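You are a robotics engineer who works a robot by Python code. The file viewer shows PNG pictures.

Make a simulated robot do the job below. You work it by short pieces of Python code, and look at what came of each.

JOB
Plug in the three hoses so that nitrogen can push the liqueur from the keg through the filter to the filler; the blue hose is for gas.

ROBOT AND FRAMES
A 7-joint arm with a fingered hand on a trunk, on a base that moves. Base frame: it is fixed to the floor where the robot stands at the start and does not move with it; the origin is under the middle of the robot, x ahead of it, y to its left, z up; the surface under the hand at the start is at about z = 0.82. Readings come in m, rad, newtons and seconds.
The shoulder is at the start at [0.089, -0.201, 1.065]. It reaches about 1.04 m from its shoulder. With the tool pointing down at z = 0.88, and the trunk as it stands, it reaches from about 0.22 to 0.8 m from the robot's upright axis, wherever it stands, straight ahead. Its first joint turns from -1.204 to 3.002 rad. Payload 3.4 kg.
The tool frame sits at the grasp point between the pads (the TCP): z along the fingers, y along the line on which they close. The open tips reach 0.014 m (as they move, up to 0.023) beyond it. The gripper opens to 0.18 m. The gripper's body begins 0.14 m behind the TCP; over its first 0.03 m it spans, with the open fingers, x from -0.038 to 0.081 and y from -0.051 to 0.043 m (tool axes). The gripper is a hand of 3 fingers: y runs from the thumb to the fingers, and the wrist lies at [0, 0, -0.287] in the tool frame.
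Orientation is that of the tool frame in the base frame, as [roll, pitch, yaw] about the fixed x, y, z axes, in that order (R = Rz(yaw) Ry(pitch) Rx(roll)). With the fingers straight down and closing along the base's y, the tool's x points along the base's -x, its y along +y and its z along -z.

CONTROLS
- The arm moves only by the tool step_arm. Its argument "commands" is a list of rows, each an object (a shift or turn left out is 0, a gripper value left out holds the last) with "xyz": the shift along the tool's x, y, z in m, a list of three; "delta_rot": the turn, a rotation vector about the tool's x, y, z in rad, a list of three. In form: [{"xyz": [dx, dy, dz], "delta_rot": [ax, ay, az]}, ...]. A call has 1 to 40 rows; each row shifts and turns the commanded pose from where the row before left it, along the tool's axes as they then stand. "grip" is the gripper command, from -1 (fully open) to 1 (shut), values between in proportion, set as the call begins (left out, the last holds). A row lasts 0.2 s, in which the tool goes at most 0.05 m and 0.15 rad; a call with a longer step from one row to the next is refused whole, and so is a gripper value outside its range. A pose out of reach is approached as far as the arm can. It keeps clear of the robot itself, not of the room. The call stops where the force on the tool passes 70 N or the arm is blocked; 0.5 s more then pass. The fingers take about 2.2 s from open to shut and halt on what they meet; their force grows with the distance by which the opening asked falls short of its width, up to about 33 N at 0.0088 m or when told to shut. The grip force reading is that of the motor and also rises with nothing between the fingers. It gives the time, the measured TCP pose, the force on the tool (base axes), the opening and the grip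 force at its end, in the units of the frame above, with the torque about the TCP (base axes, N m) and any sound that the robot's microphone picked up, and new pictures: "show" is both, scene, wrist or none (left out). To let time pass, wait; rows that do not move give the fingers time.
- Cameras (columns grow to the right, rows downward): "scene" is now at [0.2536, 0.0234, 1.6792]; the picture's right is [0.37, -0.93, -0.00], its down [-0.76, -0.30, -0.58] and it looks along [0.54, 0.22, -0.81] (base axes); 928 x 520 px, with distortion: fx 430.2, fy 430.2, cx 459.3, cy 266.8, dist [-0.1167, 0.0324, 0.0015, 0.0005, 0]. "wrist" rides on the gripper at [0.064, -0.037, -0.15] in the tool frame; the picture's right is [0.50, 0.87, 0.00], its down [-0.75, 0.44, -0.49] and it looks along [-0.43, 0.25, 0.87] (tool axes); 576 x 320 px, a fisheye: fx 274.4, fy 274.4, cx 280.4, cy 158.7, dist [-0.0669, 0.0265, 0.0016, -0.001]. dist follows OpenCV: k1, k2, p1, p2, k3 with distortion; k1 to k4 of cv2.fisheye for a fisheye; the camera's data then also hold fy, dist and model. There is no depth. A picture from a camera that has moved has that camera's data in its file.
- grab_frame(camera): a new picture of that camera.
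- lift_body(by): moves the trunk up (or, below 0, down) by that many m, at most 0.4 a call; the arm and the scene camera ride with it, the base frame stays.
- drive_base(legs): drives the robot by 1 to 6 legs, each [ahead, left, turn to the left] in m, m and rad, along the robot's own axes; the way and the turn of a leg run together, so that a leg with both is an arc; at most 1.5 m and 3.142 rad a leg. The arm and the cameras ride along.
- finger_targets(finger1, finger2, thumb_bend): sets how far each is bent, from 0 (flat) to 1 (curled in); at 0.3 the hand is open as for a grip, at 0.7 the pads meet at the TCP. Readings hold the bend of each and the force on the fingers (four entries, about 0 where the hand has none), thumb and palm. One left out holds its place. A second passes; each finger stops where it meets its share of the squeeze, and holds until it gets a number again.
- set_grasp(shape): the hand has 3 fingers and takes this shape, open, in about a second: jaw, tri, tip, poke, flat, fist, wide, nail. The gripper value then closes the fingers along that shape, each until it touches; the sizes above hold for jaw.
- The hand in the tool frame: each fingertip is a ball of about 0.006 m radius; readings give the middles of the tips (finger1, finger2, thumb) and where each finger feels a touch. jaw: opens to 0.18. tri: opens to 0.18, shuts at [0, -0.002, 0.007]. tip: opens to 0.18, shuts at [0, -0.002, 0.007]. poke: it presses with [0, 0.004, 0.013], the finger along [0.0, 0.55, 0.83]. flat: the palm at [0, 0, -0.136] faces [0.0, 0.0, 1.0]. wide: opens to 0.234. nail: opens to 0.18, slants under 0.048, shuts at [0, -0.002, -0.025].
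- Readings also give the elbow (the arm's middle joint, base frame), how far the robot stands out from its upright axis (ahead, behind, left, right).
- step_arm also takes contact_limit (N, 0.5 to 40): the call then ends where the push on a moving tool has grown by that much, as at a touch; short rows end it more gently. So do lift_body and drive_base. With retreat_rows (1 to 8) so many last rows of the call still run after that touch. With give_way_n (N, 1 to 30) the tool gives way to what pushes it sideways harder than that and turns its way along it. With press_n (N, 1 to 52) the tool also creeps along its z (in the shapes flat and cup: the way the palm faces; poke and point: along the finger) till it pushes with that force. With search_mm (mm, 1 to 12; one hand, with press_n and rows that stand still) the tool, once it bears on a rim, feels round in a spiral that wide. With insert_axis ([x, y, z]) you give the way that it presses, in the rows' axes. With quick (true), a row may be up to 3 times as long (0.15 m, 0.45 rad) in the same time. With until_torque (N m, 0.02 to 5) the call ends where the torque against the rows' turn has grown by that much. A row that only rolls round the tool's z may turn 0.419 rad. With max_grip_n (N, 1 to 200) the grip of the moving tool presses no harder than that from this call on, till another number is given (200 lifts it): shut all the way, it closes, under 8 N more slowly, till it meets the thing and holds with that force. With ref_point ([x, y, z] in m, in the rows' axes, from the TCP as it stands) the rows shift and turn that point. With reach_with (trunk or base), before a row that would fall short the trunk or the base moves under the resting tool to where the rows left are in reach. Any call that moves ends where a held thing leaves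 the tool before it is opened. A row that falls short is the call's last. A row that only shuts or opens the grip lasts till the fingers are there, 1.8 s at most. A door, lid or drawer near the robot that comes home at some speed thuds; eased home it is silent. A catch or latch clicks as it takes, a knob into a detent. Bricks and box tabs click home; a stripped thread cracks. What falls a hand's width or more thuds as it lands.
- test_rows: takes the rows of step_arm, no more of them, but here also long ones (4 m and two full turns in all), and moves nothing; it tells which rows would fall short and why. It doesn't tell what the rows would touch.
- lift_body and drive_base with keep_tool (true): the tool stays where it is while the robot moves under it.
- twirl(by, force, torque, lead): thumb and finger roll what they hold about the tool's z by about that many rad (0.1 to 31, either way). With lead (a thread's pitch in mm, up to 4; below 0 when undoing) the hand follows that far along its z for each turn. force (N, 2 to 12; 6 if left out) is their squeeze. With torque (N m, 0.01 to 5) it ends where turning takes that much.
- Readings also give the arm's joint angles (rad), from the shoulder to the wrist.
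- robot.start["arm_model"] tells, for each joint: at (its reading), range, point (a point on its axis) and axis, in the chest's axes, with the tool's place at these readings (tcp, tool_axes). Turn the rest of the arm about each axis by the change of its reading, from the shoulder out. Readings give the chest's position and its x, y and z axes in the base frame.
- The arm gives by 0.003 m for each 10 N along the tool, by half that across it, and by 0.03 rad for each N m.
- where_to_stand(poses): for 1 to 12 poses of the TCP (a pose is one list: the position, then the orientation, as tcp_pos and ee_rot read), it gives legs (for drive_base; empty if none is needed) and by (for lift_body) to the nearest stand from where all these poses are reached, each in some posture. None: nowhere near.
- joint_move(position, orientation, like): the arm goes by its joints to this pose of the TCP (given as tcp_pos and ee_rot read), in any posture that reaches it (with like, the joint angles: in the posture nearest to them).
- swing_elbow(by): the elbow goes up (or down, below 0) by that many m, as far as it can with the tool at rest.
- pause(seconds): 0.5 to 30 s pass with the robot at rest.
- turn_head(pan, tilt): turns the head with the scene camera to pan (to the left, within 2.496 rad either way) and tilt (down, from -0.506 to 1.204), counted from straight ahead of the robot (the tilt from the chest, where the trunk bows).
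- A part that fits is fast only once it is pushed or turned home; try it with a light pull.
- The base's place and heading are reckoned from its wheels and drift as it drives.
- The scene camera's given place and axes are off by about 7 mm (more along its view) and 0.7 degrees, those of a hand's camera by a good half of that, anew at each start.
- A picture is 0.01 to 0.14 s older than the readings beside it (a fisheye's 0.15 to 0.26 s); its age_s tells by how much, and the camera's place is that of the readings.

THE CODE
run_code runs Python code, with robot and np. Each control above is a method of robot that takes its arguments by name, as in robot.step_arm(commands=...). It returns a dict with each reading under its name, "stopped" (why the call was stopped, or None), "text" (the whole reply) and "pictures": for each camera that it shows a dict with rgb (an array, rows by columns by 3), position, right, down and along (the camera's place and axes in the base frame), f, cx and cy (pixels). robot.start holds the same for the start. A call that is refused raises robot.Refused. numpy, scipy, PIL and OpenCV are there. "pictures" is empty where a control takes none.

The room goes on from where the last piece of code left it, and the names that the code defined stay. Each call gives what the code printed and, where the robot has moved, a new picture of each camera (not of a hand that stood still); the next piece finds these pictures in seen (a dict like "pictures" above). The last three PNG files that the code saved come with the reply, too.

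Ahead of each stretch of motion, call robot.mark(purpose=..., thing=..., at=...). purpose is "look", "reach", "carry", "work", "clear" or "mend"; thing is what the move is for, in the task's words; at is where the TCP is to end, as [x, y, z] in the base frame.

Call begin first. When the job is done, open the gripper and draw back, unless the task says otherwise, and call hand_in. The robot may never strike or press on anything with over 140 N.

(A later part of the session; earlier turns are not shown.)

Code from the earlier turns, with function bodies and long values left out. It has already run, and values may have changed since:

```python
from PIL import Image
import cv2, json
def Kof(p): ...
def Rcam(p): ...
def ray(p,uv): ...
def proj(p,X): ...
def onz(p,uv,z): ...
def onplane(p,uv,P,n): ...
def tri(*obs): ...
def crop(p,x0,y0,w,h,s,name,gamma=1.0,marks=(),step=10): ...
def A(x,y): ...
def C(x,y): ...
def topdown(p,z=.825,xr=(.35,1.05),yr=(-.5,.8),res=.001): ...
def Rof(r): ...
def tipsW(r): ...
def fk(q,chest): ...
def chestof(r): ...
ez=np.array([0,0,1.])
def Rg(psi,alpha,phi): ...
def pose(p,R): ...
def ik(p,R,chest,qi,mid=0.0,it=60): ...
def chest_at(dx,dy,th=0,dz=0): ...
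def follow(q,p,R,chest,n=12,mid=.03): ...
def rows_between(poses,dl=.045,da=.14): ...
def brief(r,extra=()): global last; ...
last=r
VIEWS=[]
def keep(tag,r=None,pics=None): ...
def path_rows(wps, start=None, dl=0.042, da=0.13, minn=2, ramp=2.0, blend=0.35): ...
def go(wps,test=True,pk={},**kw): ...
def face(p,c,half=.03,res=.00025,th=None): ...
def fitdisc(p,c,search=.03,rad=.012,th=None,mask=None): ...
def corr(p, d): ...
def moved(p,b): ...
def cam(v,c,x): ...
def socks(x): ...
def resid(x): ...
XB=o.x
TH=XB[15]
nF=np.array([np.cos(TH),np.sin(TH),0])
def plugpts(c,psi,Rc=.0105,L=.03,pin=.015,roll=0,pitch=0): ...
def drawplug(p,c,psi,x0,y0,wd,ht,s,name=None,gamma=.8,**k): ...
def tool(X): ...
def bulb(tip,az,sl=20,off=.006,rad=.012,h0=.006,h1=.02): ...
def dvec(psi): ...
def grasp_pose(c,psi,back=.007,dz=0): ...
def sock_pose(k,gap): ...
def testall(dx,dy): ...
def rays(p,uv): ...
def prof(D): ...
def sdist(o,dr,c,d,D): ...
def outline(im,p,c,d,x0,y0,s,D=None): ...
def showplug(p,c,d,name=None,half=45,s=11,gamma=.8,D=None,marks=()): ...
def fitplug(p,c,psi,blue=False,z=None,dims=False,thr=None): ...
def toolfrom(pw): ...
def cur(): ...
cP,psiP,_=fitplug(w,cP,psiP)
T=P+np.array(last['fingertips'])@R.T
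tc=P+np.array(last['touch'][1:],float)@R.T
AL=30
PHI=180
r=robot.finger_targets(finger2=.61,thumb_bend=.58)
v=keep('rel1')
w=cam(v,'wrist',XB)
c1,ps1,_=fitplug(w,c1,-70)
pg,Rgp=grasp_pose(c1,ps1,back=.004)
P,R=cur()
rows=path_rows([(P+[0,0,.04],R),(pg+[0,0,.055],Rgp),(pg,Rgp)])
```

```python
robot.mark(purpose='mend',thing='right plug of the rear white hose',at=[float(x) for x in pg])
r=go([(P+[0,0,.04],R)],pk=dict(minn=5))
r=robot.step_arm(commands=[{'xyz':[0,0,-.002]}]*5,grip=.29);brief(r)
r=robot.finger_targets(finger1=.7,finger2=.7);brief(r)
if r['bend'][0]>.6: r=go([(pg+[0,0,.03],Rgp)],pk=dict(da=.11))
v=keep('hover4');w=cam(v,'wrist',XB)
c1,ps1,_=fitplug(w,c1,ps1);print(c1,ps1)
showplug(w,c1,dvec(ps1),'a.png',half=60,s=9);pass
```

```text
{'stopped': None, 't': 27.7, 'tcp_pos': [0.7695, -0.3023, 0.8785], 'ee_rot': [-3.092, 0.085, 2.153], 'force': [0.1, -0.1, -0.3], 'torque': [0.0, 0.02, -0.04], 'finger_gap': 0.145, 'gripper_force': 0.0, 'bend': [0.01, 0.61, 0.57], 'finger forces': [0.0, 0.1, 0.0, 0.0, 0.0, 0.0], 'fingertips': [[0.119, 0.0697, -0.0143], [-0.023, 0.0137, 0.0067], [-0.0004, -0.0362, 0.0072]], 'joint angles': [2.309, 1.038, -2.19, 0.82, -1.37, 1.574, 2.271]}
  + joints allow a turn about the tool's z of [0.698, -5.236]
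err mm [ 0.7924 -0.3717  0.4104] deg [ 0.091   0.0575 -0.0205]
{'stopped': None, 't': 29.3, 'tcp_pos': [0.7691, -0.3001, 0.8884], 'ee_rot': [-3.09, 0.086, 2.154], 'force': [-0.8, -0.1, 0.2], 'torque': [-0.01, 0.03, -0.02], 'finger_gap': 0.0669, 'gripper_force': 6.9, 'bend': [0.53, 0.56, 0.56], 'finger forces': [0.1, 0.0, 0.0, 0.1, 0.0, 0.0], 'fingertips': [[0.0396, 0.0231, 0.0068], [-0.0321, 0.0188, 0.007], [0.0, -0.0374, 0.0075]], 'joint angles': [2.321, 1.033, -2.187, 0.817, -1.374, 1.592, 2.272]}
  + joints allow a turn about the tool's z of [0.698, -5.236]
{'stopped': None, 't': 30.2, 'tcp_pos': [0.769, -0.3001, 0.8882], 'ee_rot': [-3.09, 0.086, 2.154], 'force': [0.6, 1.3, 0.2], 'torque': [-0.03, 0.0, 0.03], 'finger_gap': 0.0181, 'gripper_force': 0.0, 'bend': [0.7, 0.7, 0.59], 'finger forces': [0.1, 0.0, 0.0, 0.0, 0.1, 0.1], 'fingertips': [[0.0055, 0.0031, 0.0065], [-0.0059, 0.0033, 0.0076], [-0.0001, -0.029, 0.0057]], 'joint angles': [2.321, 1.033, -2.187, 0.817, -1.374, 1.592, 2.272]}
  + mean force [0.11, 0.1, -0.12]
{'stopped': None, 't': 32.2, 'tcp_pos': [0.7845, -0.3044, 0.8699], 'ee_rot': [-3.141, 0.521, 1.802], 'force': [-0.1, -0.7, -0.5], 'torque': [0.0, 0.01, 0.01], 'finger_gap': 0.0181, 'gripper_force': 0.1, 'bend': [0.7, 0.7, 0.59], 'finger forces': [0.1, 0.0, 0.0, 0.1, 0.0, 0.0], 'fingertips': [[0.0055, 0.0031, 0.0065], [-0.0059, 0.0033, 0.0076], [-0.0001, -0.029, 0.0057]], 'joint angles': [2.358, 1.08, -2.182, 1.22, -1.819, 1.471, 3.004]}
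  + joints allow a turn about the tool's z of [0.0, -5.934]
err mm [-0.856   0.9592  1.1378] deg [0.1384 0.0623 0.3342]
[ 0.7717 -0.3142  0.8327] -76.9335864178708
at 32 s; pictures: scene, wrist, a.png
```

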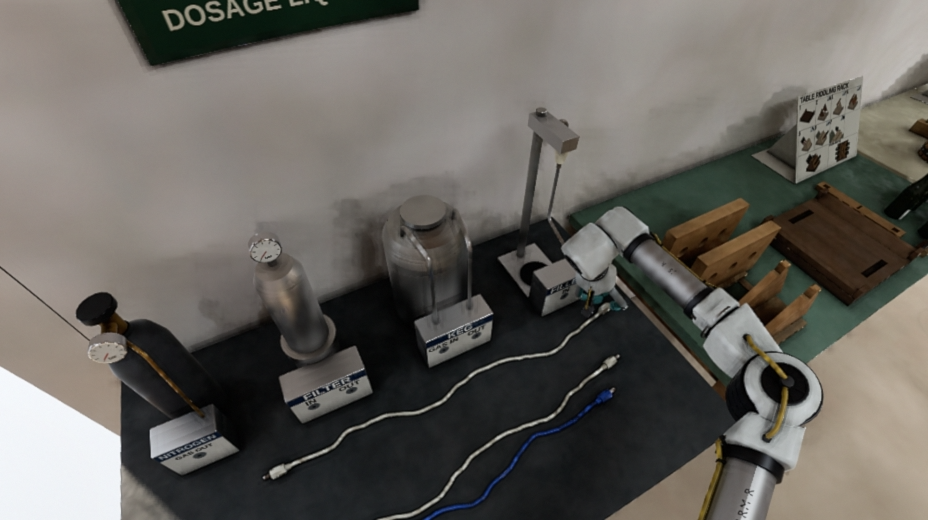

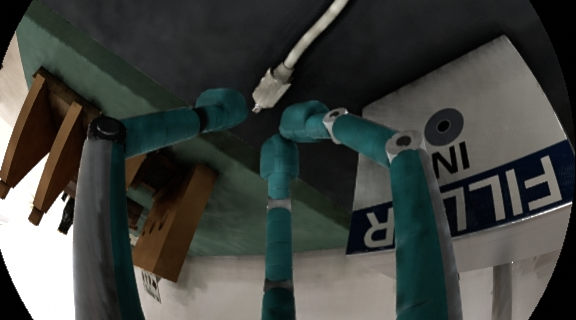

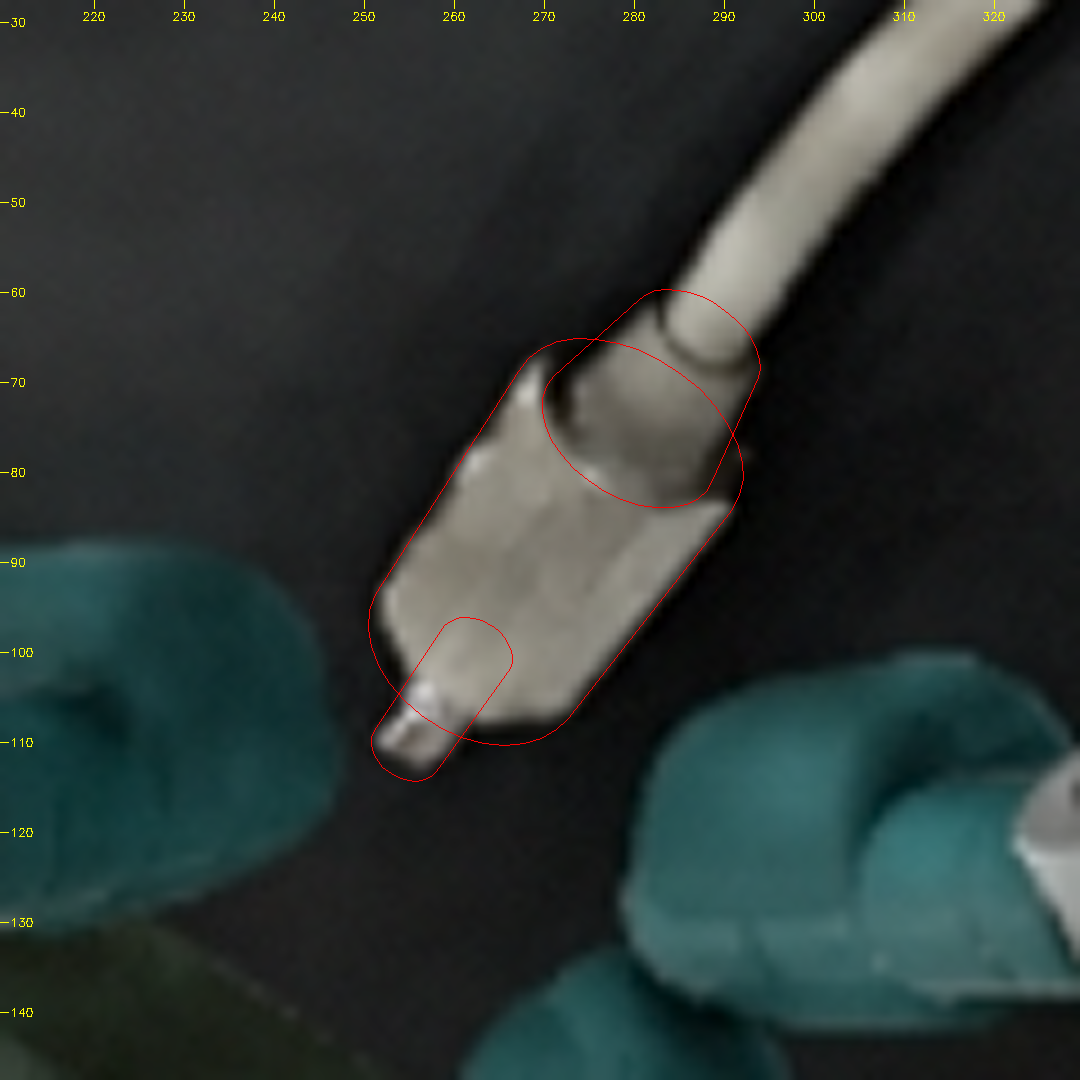

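```python
r=robot.finger_targets(thumb_bend=.555);brief(r)
c1=onz(w,proj(w,c1),.8315);print(c1)
CT=np.array([0,-.016,.007])
pg,Rgp=grasp_pose(c1,ps1,back=.0055,dz=.0008);print(pg)
robot.mark(purpose='mend',thing='right plug of the rear white hose',at=[float(x) for x in pg])
r=go([(pg,Rgp)],contact_limit=3,pk=dict(dl=.008,ramp=0))
v=keep('down2');w=cam(v,'wrist',XB);P,R=cur();T=P+np.array(last['fingertips'])@R.T
c2,ps2,_=fitplug(w,c1,ps1);print(c2,ps2)
def rel(X,c,psi): X=np.atleast_2d(X)-c;return np.c_[X@dvec(psi),X@np.cross(ez,dvec(psi)),X[:,2]]*1000
print(rel(T,c2,ps2))
showplug(w,c2,dvec(ps2),'a.png',half=60,s=9,marks=list(proj(w,T)));pass
```

```text
{'stopped': None, 't': 33.0, 'tcp_pos': [0.7845, -0.3042, 0.8699], 'ee_rot': [-3.139, 0.518, 1.802], 'force': [0.5, 0.2, 0.5], 'torque': [-0.01, 0.02, -0.01], 'finger_gap': 0.0292, 'gripper_force': 0.1, 'bend': [0.7, 0.7, 0.55], 'finger forces': [0.1, 0.1, 0.0, 0.0, 0.0, 0.0], 'fingertips': [[0.0055, 0.0031, 0.0065], [-0.0059, 0.0033, 0.0076], [-0.0003, -0.0401, 0.0074]], 'joint angles': [2.358, 1.08, -2.182, 1.218, -1.819, 1.471, 3.002]}
  + mean force [-0.22, 0.04, 0.26]
[ 0.7721 -0.3152  0.8315]
[ 0.7857 -0.3029  0.8384]
{'stopped': None, 't': 34.9, 'tcp_pos': [0.7853, -0.3045, 0.8387], 'ee_rot': [-3.141, 0.525, 1.794], 'force': [-0.3, -1.4, 0.4], 'torque': [0.0, -0.01, 0.0], 'finger_gap': 0.0292, 'gripper_force': 0.1, 'bend': [0.7, 0.7, 0.55], 'finger forces': [0.0, 0.0, 0.1, 0.1, 0.1, 0.0], 'fingertips': [[0.0055, 0.0031, 0.0065], [-0.0059, 0.0033, 0.0076], [-0.0003, -0.0401, 0.0074]], 'joint angles': [2.093, 1.131, -1.847, 1.241, -1.981, 1.532, 3.021]}
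  + joints allow a turn about the tool's z of [0.0, -5.934]
err mm [-0.3885 -1.6436  0.3378] deg [-0.0848  0.0107 -0.2948]
[ 0.7718 -0.3188  0.8315] -76.497818276696
[[-11.7677  18.6281  -0.7853]
 [ -1.3614  18.6956   4.0014]
 [ -6.8775 -24.6381   1.4086]]
at 35 s; pictures: scene, wrist, a.png
```

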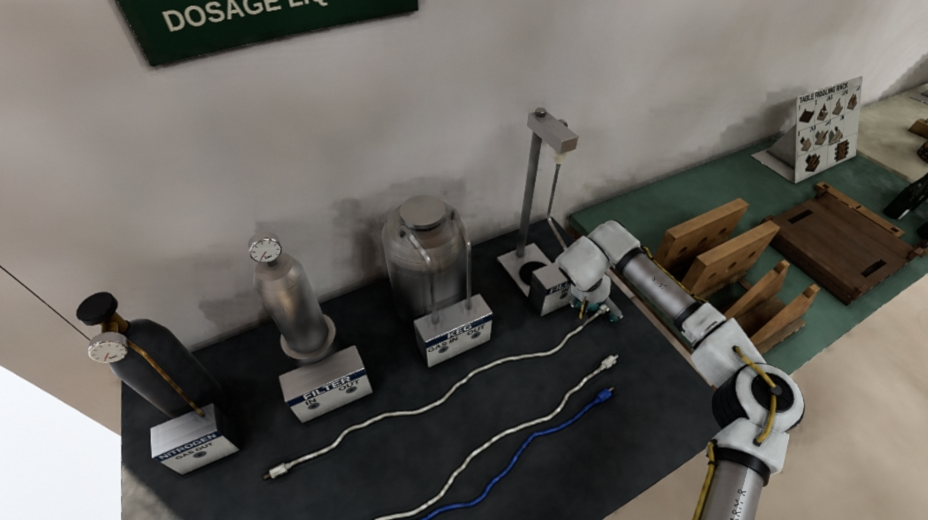

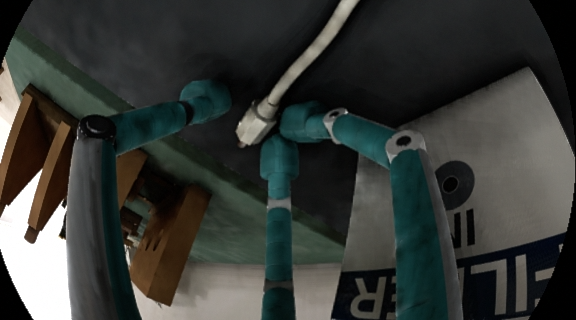

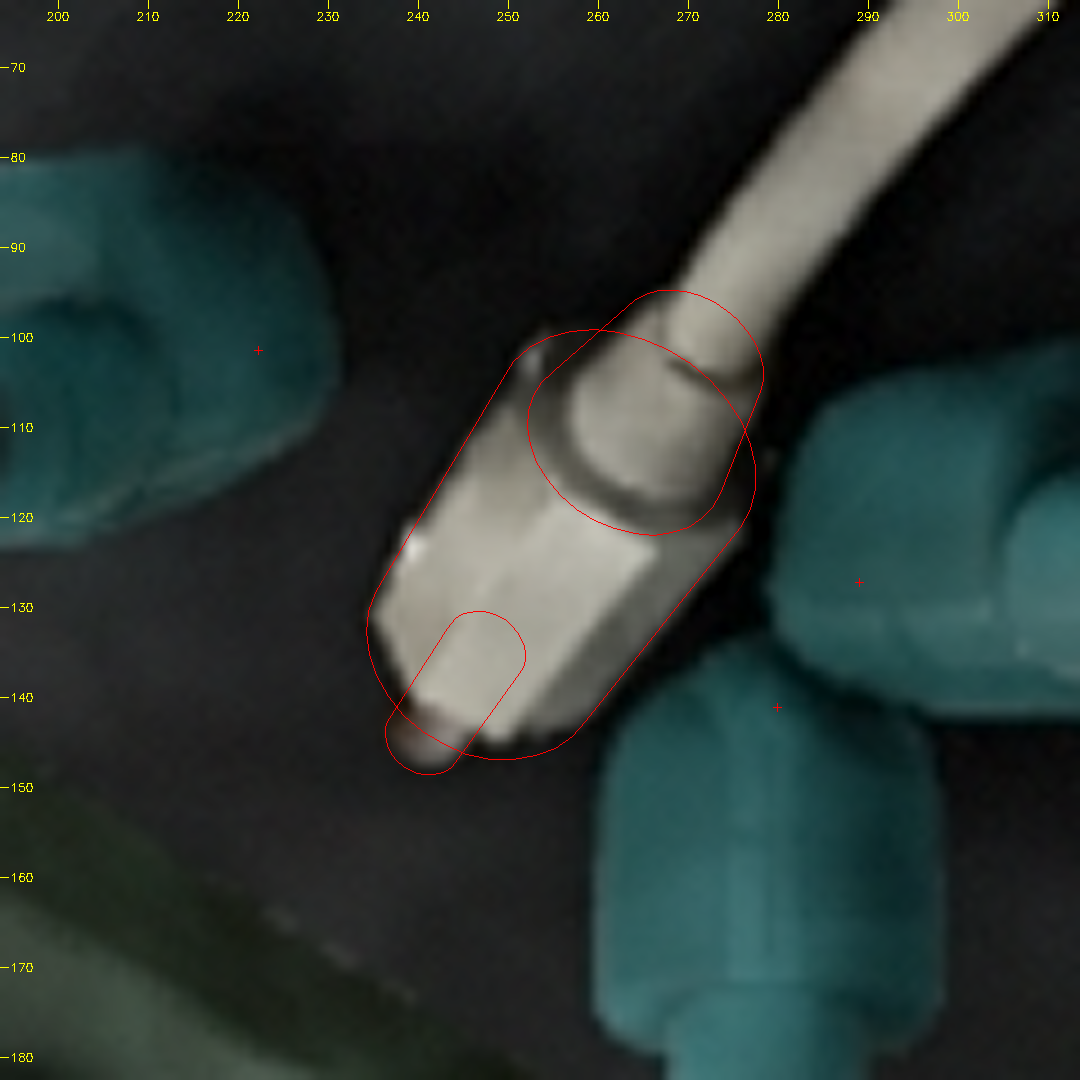

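```python
r=robot.finger_targets(thumb_bend=.68);brief(r)
v=keep('grip2');w=cam(v,'wrist',XB);P,R=cur();T=P+np.array(last['fingertips'])@R.T
c3,ps3,_=fitplug(w,c2+[.004,0,0],ps2);print(c3,ps3)
print(rel(T,c3,ps3))
showplug(w,c3,dvec(ps3),'a.png',half=60,s=9,marks=list(proj(w,T)));pass
```

```text
{'stopped': None, 't': 36.3, 'tcp_pos': [0.7854, -0.3033, 0.8403], 'ee_rot': [-3.141, 0.525, 1.796], 'force': [0.5, 1.4, 0.9], 'torque': [0.01, -0.03, -0.02], 'finger_gap': 0.0095, 'gripper_force': 24.1, 'bend': [0.69, 0.69, 0.67], 'finger forces': [12.8, 11.5, 0.0, 0.1, 23.7, 0.0], 'fingertips': [[0.0055, 0.0073, 0.0079], [-0.0072, 0.0063, 0.0087], [0.0002, -0.0173, 0.0085]], 'joint angles': [2.093, 1.131, -1.847, 1.241, -1.981, 1.532, 3.021]}
  + mean force [-0.28, 0.1, 0.49]
  + touch [[0.0052, 0.0043, 0.0077], [-0.008, 0.0037, 0.0147], [-0.0005, -0.014, 0.0097]]
[ 0.7872 -0.311   0.8315] -88.32299714346449
[[ -9.2628   4.4502  -2.39  ]
 [  2.0923   5.6592   3.3135]
 [  0.2471 -18.7533  -0.2057]]
at 36 s; pictures: scene, wrist, a.png
```

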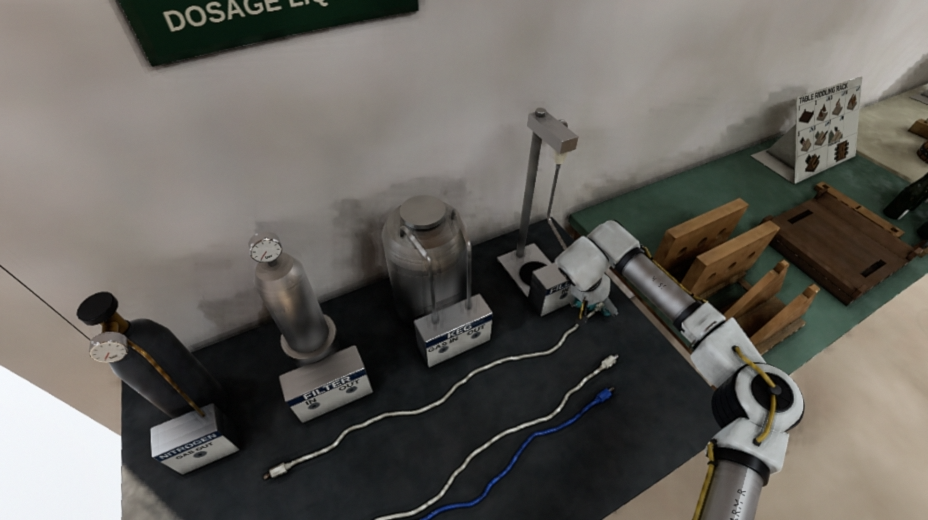

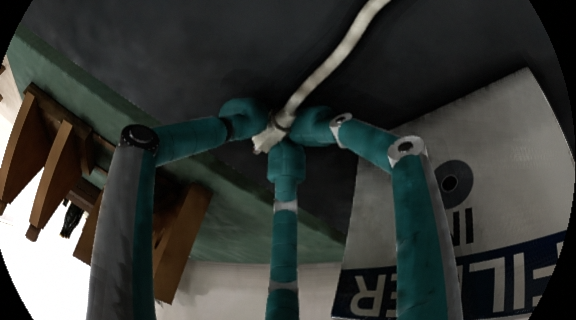

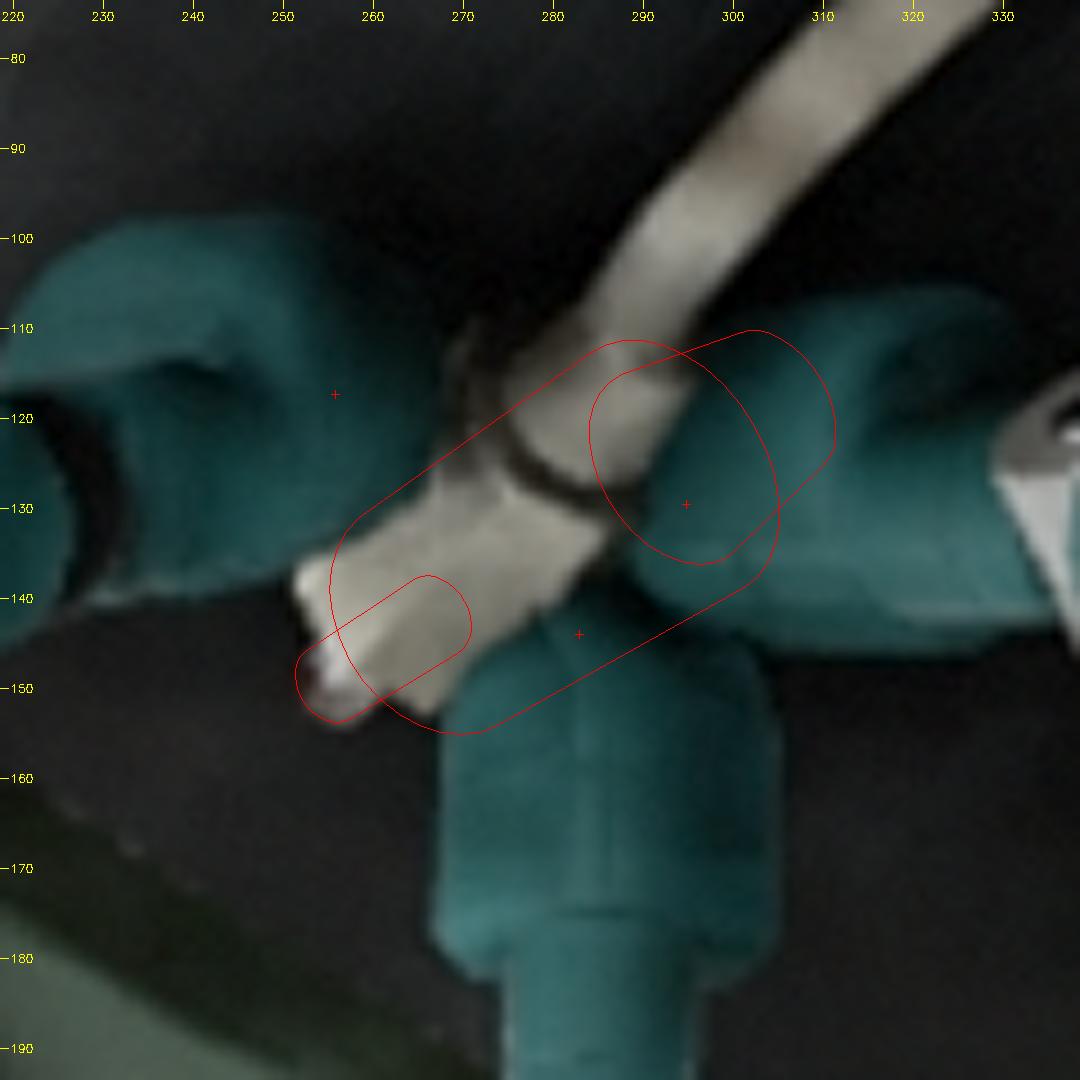

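```python
dT=np.array([-np.cos(np.radians(AL)),0,np.sin(np.radians(AL))])
tipT=np.array([-.030,-.005,.0255])
print('tip px',proj(w,P+R@tipT))
SKm={'Fill':np.array([.826,-.2225,.872])}
Rs=Rg(np.degrees(TH),AL,PHI)
pre=SKm['Fill']-nF*.02-Rs@tipT;print(pre)
robot.mark(purpose='carry',thing='white hose plug to FILLER IN',at=[float(x) for x in pre+nF*.035])
r=go([(P+[-.006,.004,.03],Rg(-72,AL,PHI)),(np.array([.757,-.25,.885]),Rg(-25,AL,PHI)),(pre,Rs)],pk=dict(da=.11))
v=keep('pre1');w=cam(v,'wrist',XB)
crop(w,190,80,160,130,9,'a.png',.8);pass
```

```text
tip px [252.8927 151.1175]
[ 0.7672 -0.219   0.8791]
{'stopped': 'stopped in row 5: the held thing left the tool; the commanded pose is now the measured one', 't': 37.6, 'tcp_pos': [0.7756, -0.2876, 0.8711], 'ee_rot': [-3.139, 0.52, 2.035], 'force': [0.4, 0.1, -0.9], 'torque': [-0.04, 0.0, -0.01], 'finger_gap': 0.0, 'gripper_force': 0.1, 'bend': [0.7, 0.7, 0.68], 'finger forces': [0.0, 0.0, 0.0, 0.0, 0.0, 0.0], 'fingertips': [[0.0065, 0.0025, 0.0086], [-0.0062, 0.0027, 0.0067], [-0.0002, -0.0105, 0.0077]], 'joint angles': [2.145, 1.243, -1.791, 1.403, -1.983, 1.524, 2.815]}
  + joints allow a turn about the tool's z of [0.175, -5.76]
  + stopped in row 5 the held thing left the tool; the commanded pose is now the measured one
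err mm [  8.4406 -68.5759  -7.9836] deg [ -0.0046   0.2566 -64.9624]
at 38 s; pictures: scene, wrist, a.png
```

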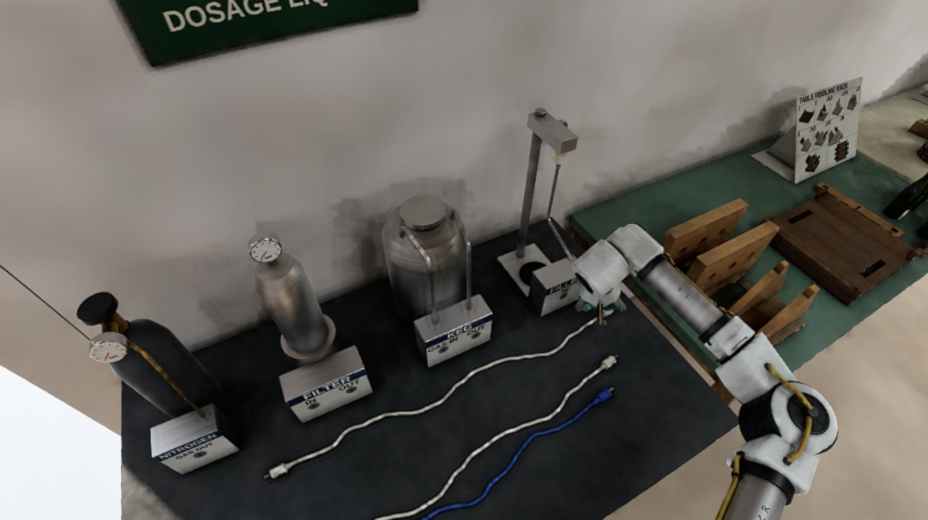

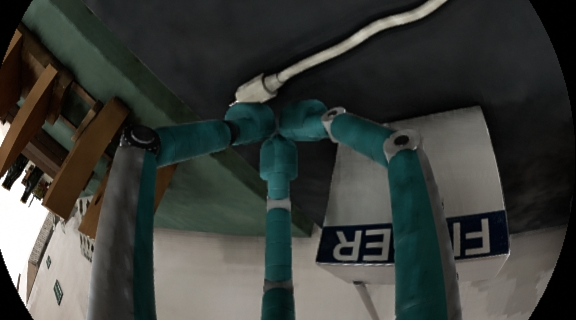

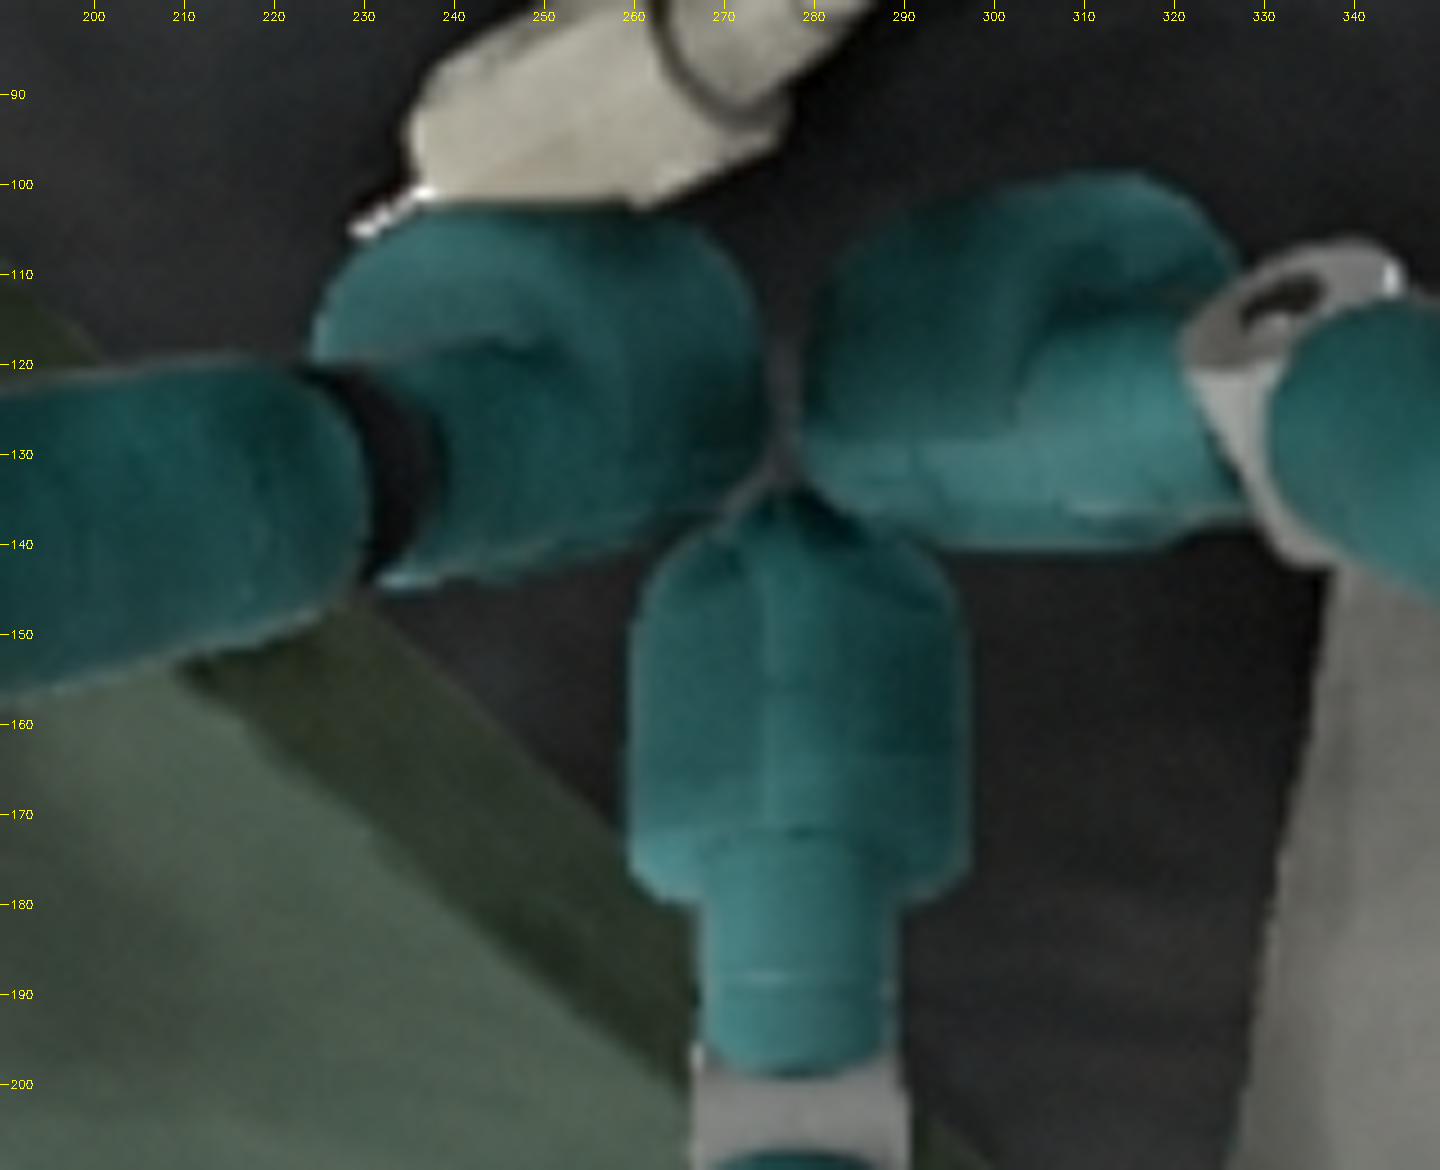

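```python
c4=onz(w,(256,90),.8315)
c4,ps4,_=fitplug(w,c4,-85);print(c4,ps4)
i1=showplug(w,c4,dvec(ps4),None,half=50,s=9)
vg=[x for x in VIEWS if x['tag']=='grip2'][0];wg=cam(vg,'wrist',XB);Pg,Rg_=toolfrom(vg['wrist'])
cg=onz(wg,(256,149.5),.8315);cj=onz(wg,(288,112.5),.8315);print('tip',cg,'junction',cj,np.linalg.norm(cg-cj))
dg=(cg-cj)/np.linalg.norm(cg-cj);psg=np.degrees(np.arctan2(dg[1],dg[0]));cc=(cg+cj)/2-dg*.002;print(cc,psg)
print('touch',rel(Pg+np.array(vg['r']['touch'],float)@Rg_.T,cc,psg));print('tips',rel(Pg+np.array(vg['r']['fingertips'],float)@Rg_.T,cc,psg))
i2=showplug(wg,cc,dg,None,half=50,s=9,gamma=.55)
Image.fromarray(np.hstack([i1,i2])).save('a.png')
# height of the plug from all views while it lay still
for tags in [('hover3','down1'),('rel1','hover4','down2')]:
    ob=[]
    for t in tags:
        vv=[x for x in VIEWS if x['tag']==t][0];ww=cam(vv,'wrist',XB)
        c,ps,dm=fitplug(ww,c1 if t in('rel1','hover4','down2') else cP,-77 if t in('rel1','hover4','down2') else -86.5,z=.8315,dims=True);print(t,c,ps,dm)
        ob.append((ww,proj(ww,c)))
    print(tri(*ob))
```

```text
[ 0.7624 -0.3162  0.8315] -82.73687534247819
tip [ 0.7884 -0.3394  0.8315] junction [ 0.7776 -0.2914  0.8315] 0.04919523274632261
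[ 0.7826 -0.3135  0.8315] -77.33746326789432
touch [[ -9.4997   8.1768  -2.0619]
 [  5.4304   7.5974  -1.4643]
 [ -3.5436 -10.1137  -0.8948]]
tips [[ -9.6622  11.1762  -2.39  ]
 [  1.7152  10.1992   3.3135]
 [ -4.7482 -13.4143  -0.2057]]
hover3 [ 0.7711 -0.3199  0.8315] -86.62619988689443 [ 9.2477 26.5699 15.662 ]
down1 [ 0.7696 -0.3227  0.8315] -86.9672053861683 [ 8.471  26.2455 15.0133]
(array([ 0.7673, -0.3182,  0.8394]), array([0.0015, 0.0015]))
rel1 [ 0.7726 -0.3171  0.8315] -77.18898055818902 [ 9.2919 24.8178 16.2899]
hover4 [ 0.7724 -0.3165  0.8315] -77.01921838972298 [ 9.2398 21.0453 15.6147]
down2 [ 0.7724 -0.3212  0.8315] -76.42350361531855 [ 9.0858 18.6982 15.1567]
(array([ 0.7709, -0.3152,  0.835 ]), array([0.0004, 0.0015, 0.0012]))
at 38 s; pictures: a.png
```

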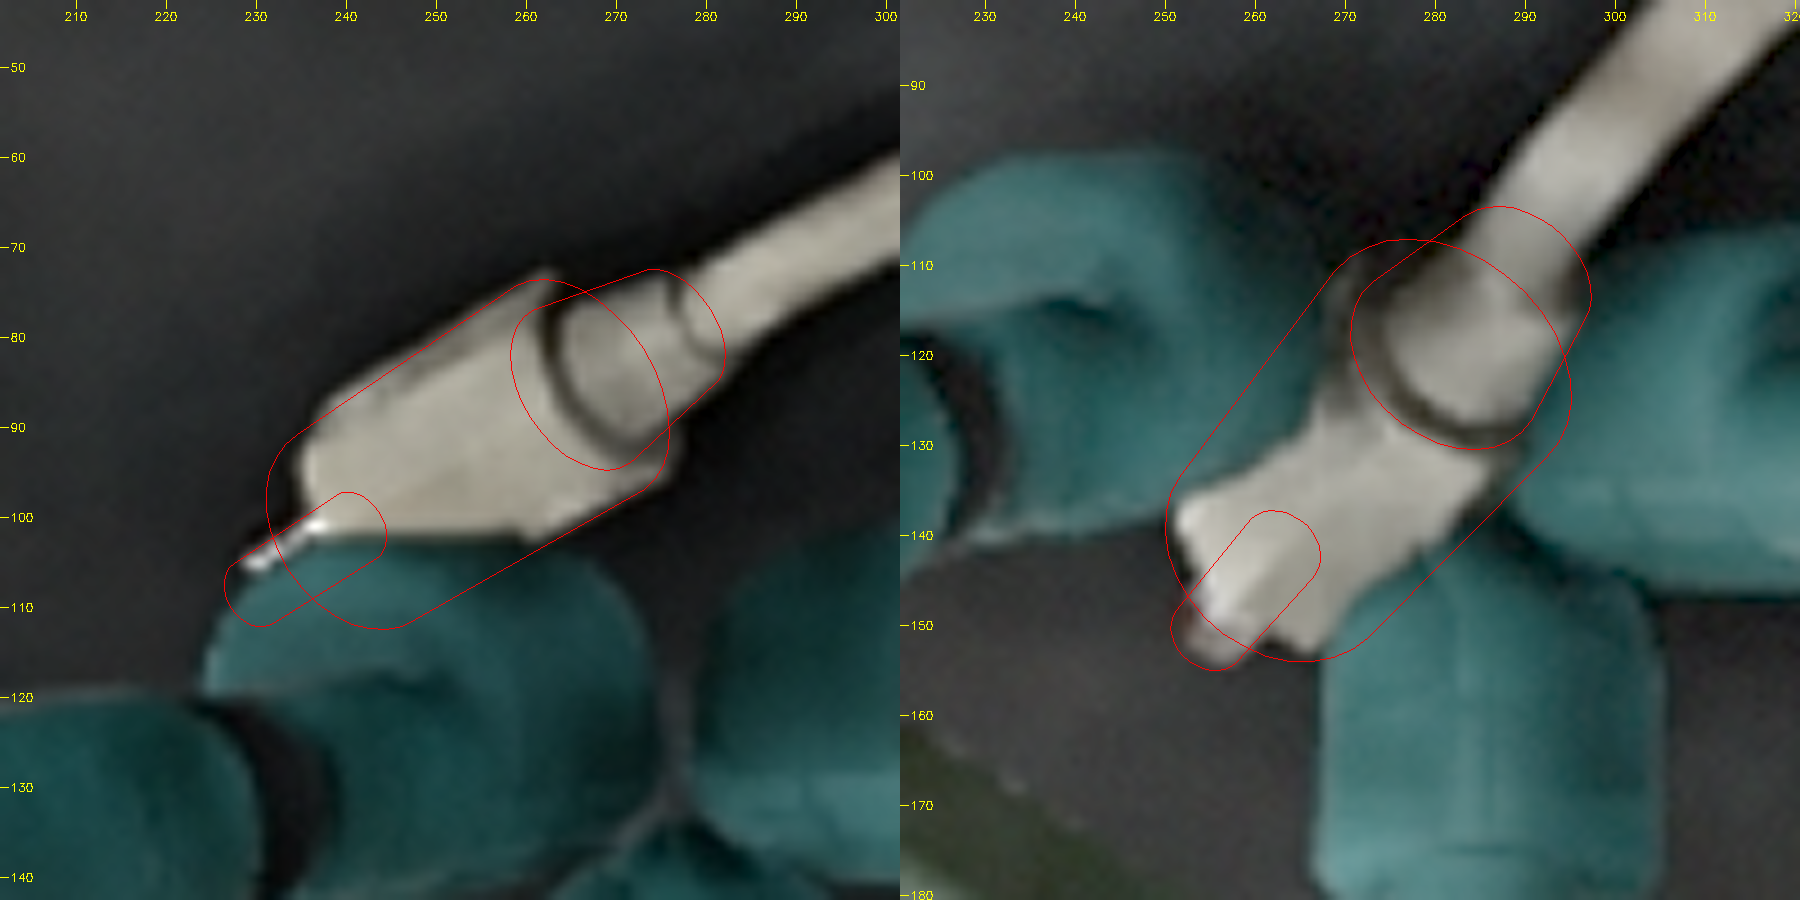

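```python
def V(t): return [x for x in VIEWS if x['tag']==t][-1]
cs=[]
for t in ['hover1','hover2','hover3','down1','hover4','down2','pre1']:
    ww=cam(V(t),'wrist',XB)
    if t!='pre1':
        uv,X,sc_,x=fitdisc(ww,np.array([.826,-.221,.873]),.012,mask='teal');dist=np.linalg.norm(X-ww['position'])
        X12=ww['position']+(X-ww['position'])*12/x[7]
        print(t,X,'r',x[7].round(3),'dist',dist.round(3),'if r=12:',X12)
    else: X=np.array([.826,-.221,.873])
    im=face(ww,np.array([.826,-.221,.873]),.075,.0004)[0].copy()
    for z in(.8232,.8132):
        y=int((.873+.075-z)/.0004);cv2.line(im,(0,y),(30,y),(255,0,0));cv2.line(im,(345,y),(375,y),(255,0,0))
    cs.append(((im/255.)**.6*255).astype(np.uint8))
cs.append(cs[-1]*0)
Image.fromarray(np.vstack([np.hstack(cs[:4]),np.hstack(cs[4:])])).save('a.png')
```

```text
hover1 [ 0.8259 -0.2171  0.8729] r 12.117 dist 0.198 if r=12: [ 0.8246 -0.2168  0.8743]
hover2 [ 0.826  -0.2195  0.8742] r 12.021 dist 0.197 if r=12: [ 0.8258 -0.2196  0.8745]
hover3 [ 0.826  -0.2217  0.8739] r 11.992 dist 0.197 if r=12: [ 0.8261 -0.2217  0.8738]
down1 [ 0.8261 -0.2246  0.8712] r 12.067 dist 0.165 if r=12: [ 0.8254 -0.2248  0.8718]
hover4 [ 0.826  -0.2207  0.8714] r 11.979 dist 0.144 if r=12: [ 0.8262 -0.2208  0.8712]
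down2 [ 0.826  -0.2216  0.8733] r 12.343 dist 0.125 if r=12: [ 0.8232 -0.2207  0.8751]
at 38 s; pictures: a.png
```

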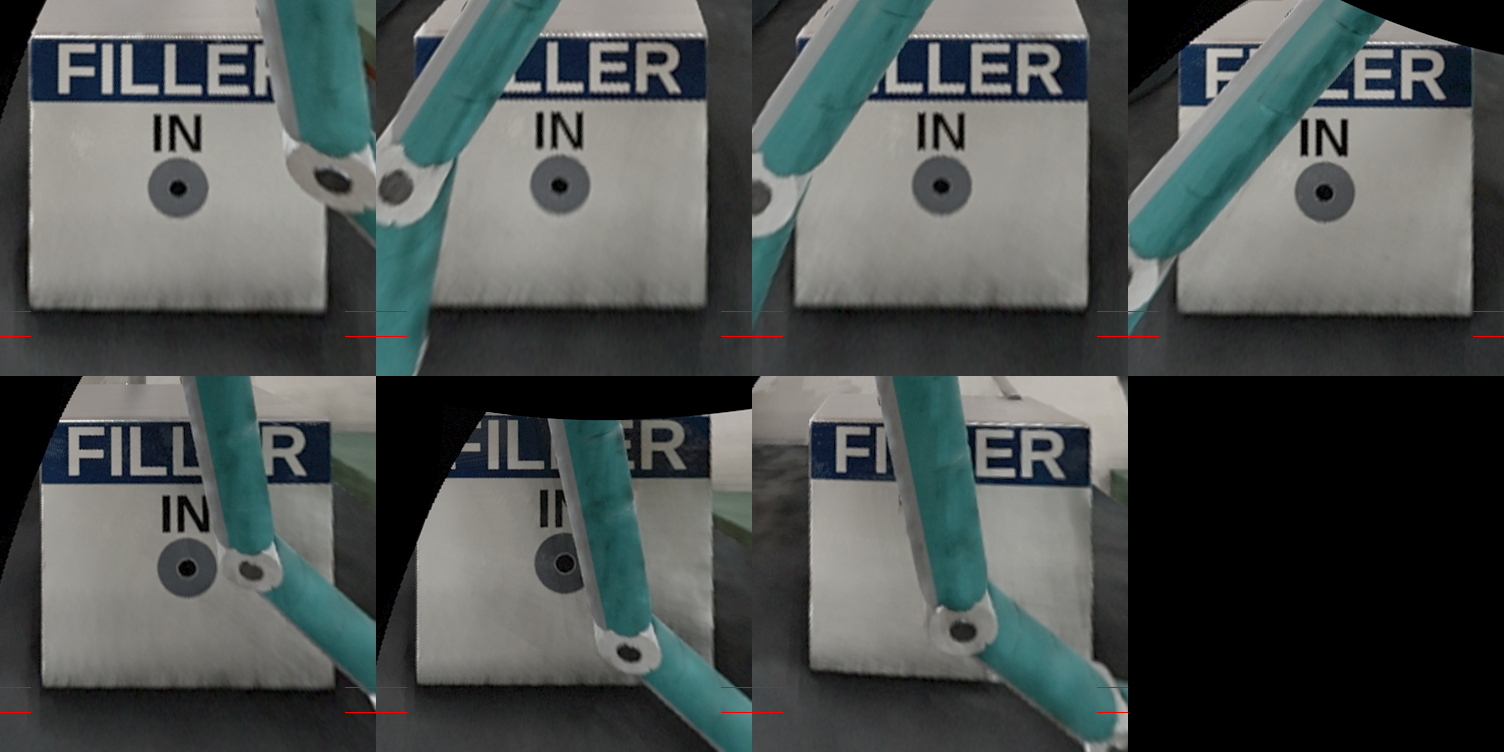

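```python
v=keep('pre1b');w=cam(v,'wrist',XB)
print(V('pre1')['wrist']['position'],v['wrist']['position'])
a=face(w,np.array([.826,-.221,.873]),.075,.0004)[0]
c4,ps4,_=fitplug(w,c4,ps4);print(c4,ps4)
cs=[]
for t,k in[('start',None),('hover3',None),('rel1',None),('hover1',None),('hover4',None),('grip1',None),('grip2',None)]:
    vv=V(t);ww=cam(vv,'wrist',XB);Pp,Rr=toolfrom(vv['wrist']);tp=Pp+np.array(vv['r']['fingertips'])@Rr.T
    u=proj(ww,tp[1]);rad=.006/np.linalg.norm(tp[1]-ww['position'])*274.4;print(t,vv['r']['fingertips'][1],u,rad)
    x0=int(u[0]-24);y0=int(u[1]-18);im=crop(ww,x0,y0,48,60,8,None,.6)
    cv2.circle(im,(int((u[0]-x0+.5)*8),int((u[1]-y0+.5)*8)),int(rad*8),(255,0,0));cs.append(im)
cs.append(cv2.resize(a,(384,480)))
Image.fromarray(np.vstack([np.hstack(cs[:4]),np.hstack(cs[4:])])).save('a.png')
```

```text
[ 0.685  -0.1887  0.9682] [ 0.685  -0.1887  0.9682]
[ 0.7624 -0.3161  0.8315] -82.8163655039153
start [-0.0839, 0.0475, 0.0064] [269.2903 234.4001] 7.502914207667766
hover3 [-0.0249, 0.0147, 0.0076] [280.1569 171.0011] 8.982376568103238
rel1 [-0.023, 0.0137, 0.0067] [280.3081 168.9691] 9.076138847227906
hover1 [-0.0065, 0.0032, 0.0077] [279.2179 141.655 ] 9.522786750673744
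hover4 [-0.0059, 0.0033, 0.0076] [279.8369 141.057 ] 9.53900448537187
grip1 [-0.0106, 0.0087, 0.0081] [283.3875 150.2505] 9.349260142106429
grip2 [-0.0072, 0.0063, 0.0087] [282.8698 144.0446] 9.421442517179935
at 38 s; pictures: a.png
```

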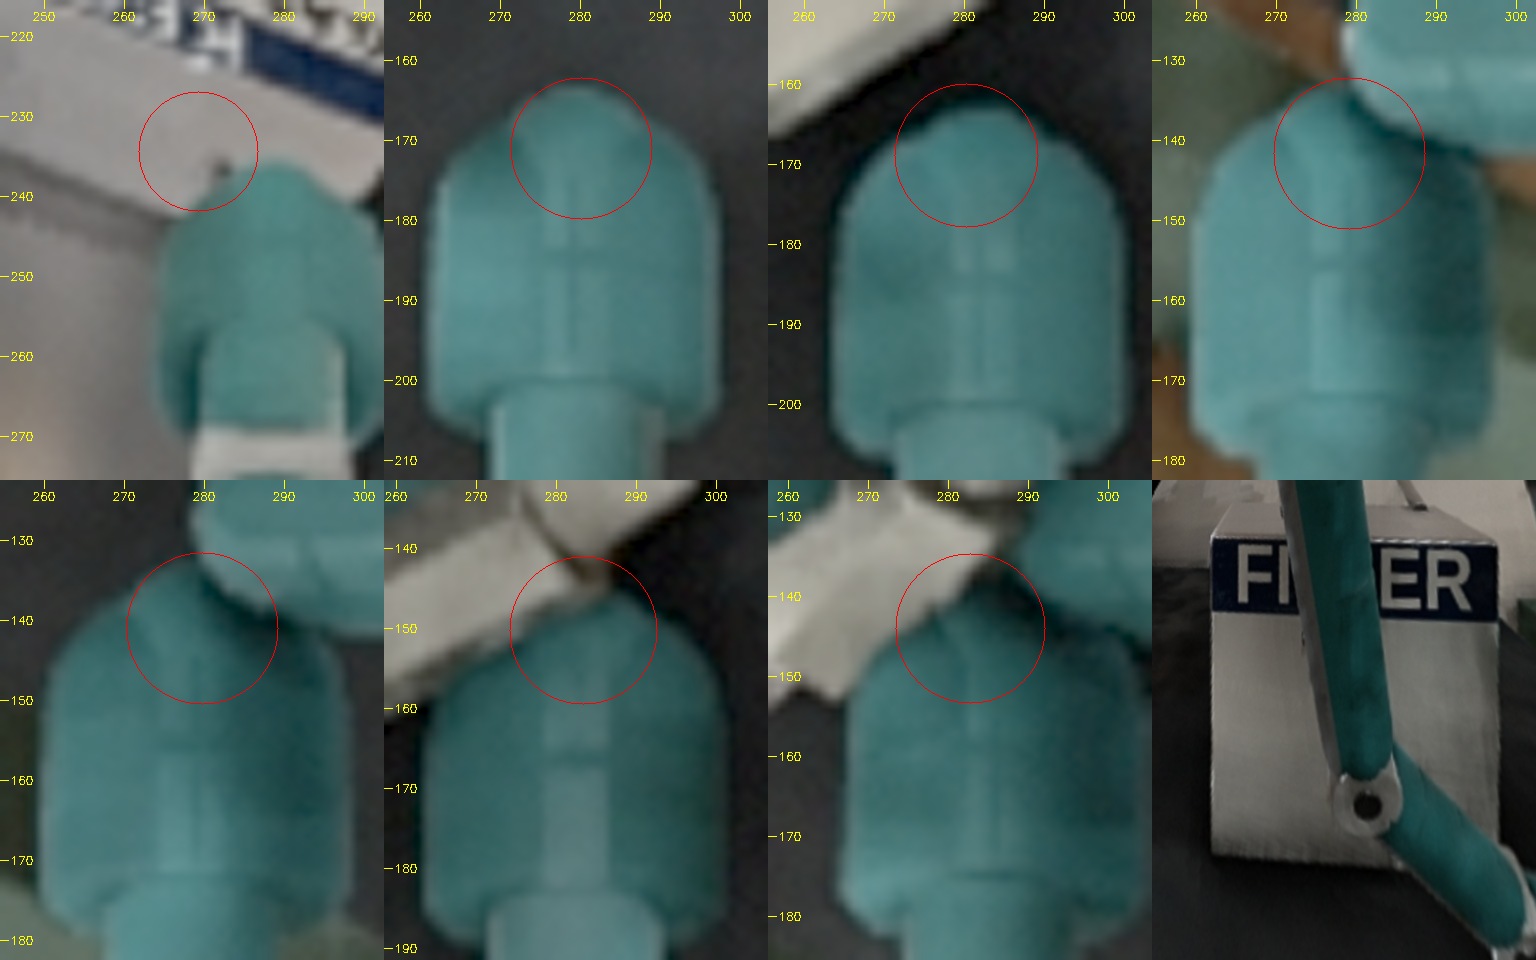

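```python
cs=[crop(V(t)['scene'],480,200,150,130,6,None,.7) for t in('hover3','rel1','down2','pre1b')]
Image.fromarray(np.vstack([np.hstack(cs[:2]),np.hstack(cs[2:])])).save('a.png')
im=crop(w,300,85,230,220,5,None,.7)
ey=np.array([-np.sin(TH),np.cos(TH),0]);c0=np.array([.826,-.221,.873])
B=[c0+a*ey+[0,0,b] for a,b in[(.0595,-.0495),(-.0595,-.0495),(-.0595,.0605),(.0595,.0605),(.0595,-.0495)]]
pl=np.vstack([np.linspace(B[i],B[i+1],12) for i in range(4)])
cv2.polylines(im,[((proj(w,pl)-[300,85]+.5)*5).astype(np.int32)],False,(255,0,0));Image.fromarray(im).save('b.png')
print(cur(),last['tcp_pos'],last['ee_rot'])
```

```text
(array([ 0.7762, -0.2894,  0.8688]), array([[-0.3888,  0.894 ,  0.2226],
       [ 0.7758,  0.448 , -0.4442],
       [-0.4968, -0.0001, -0.8678]])) [0.7756, -0.2876, 0.8711] [-3.139, 0.52, 2.035]
at 38 s; pictures: a.png, b.png
```

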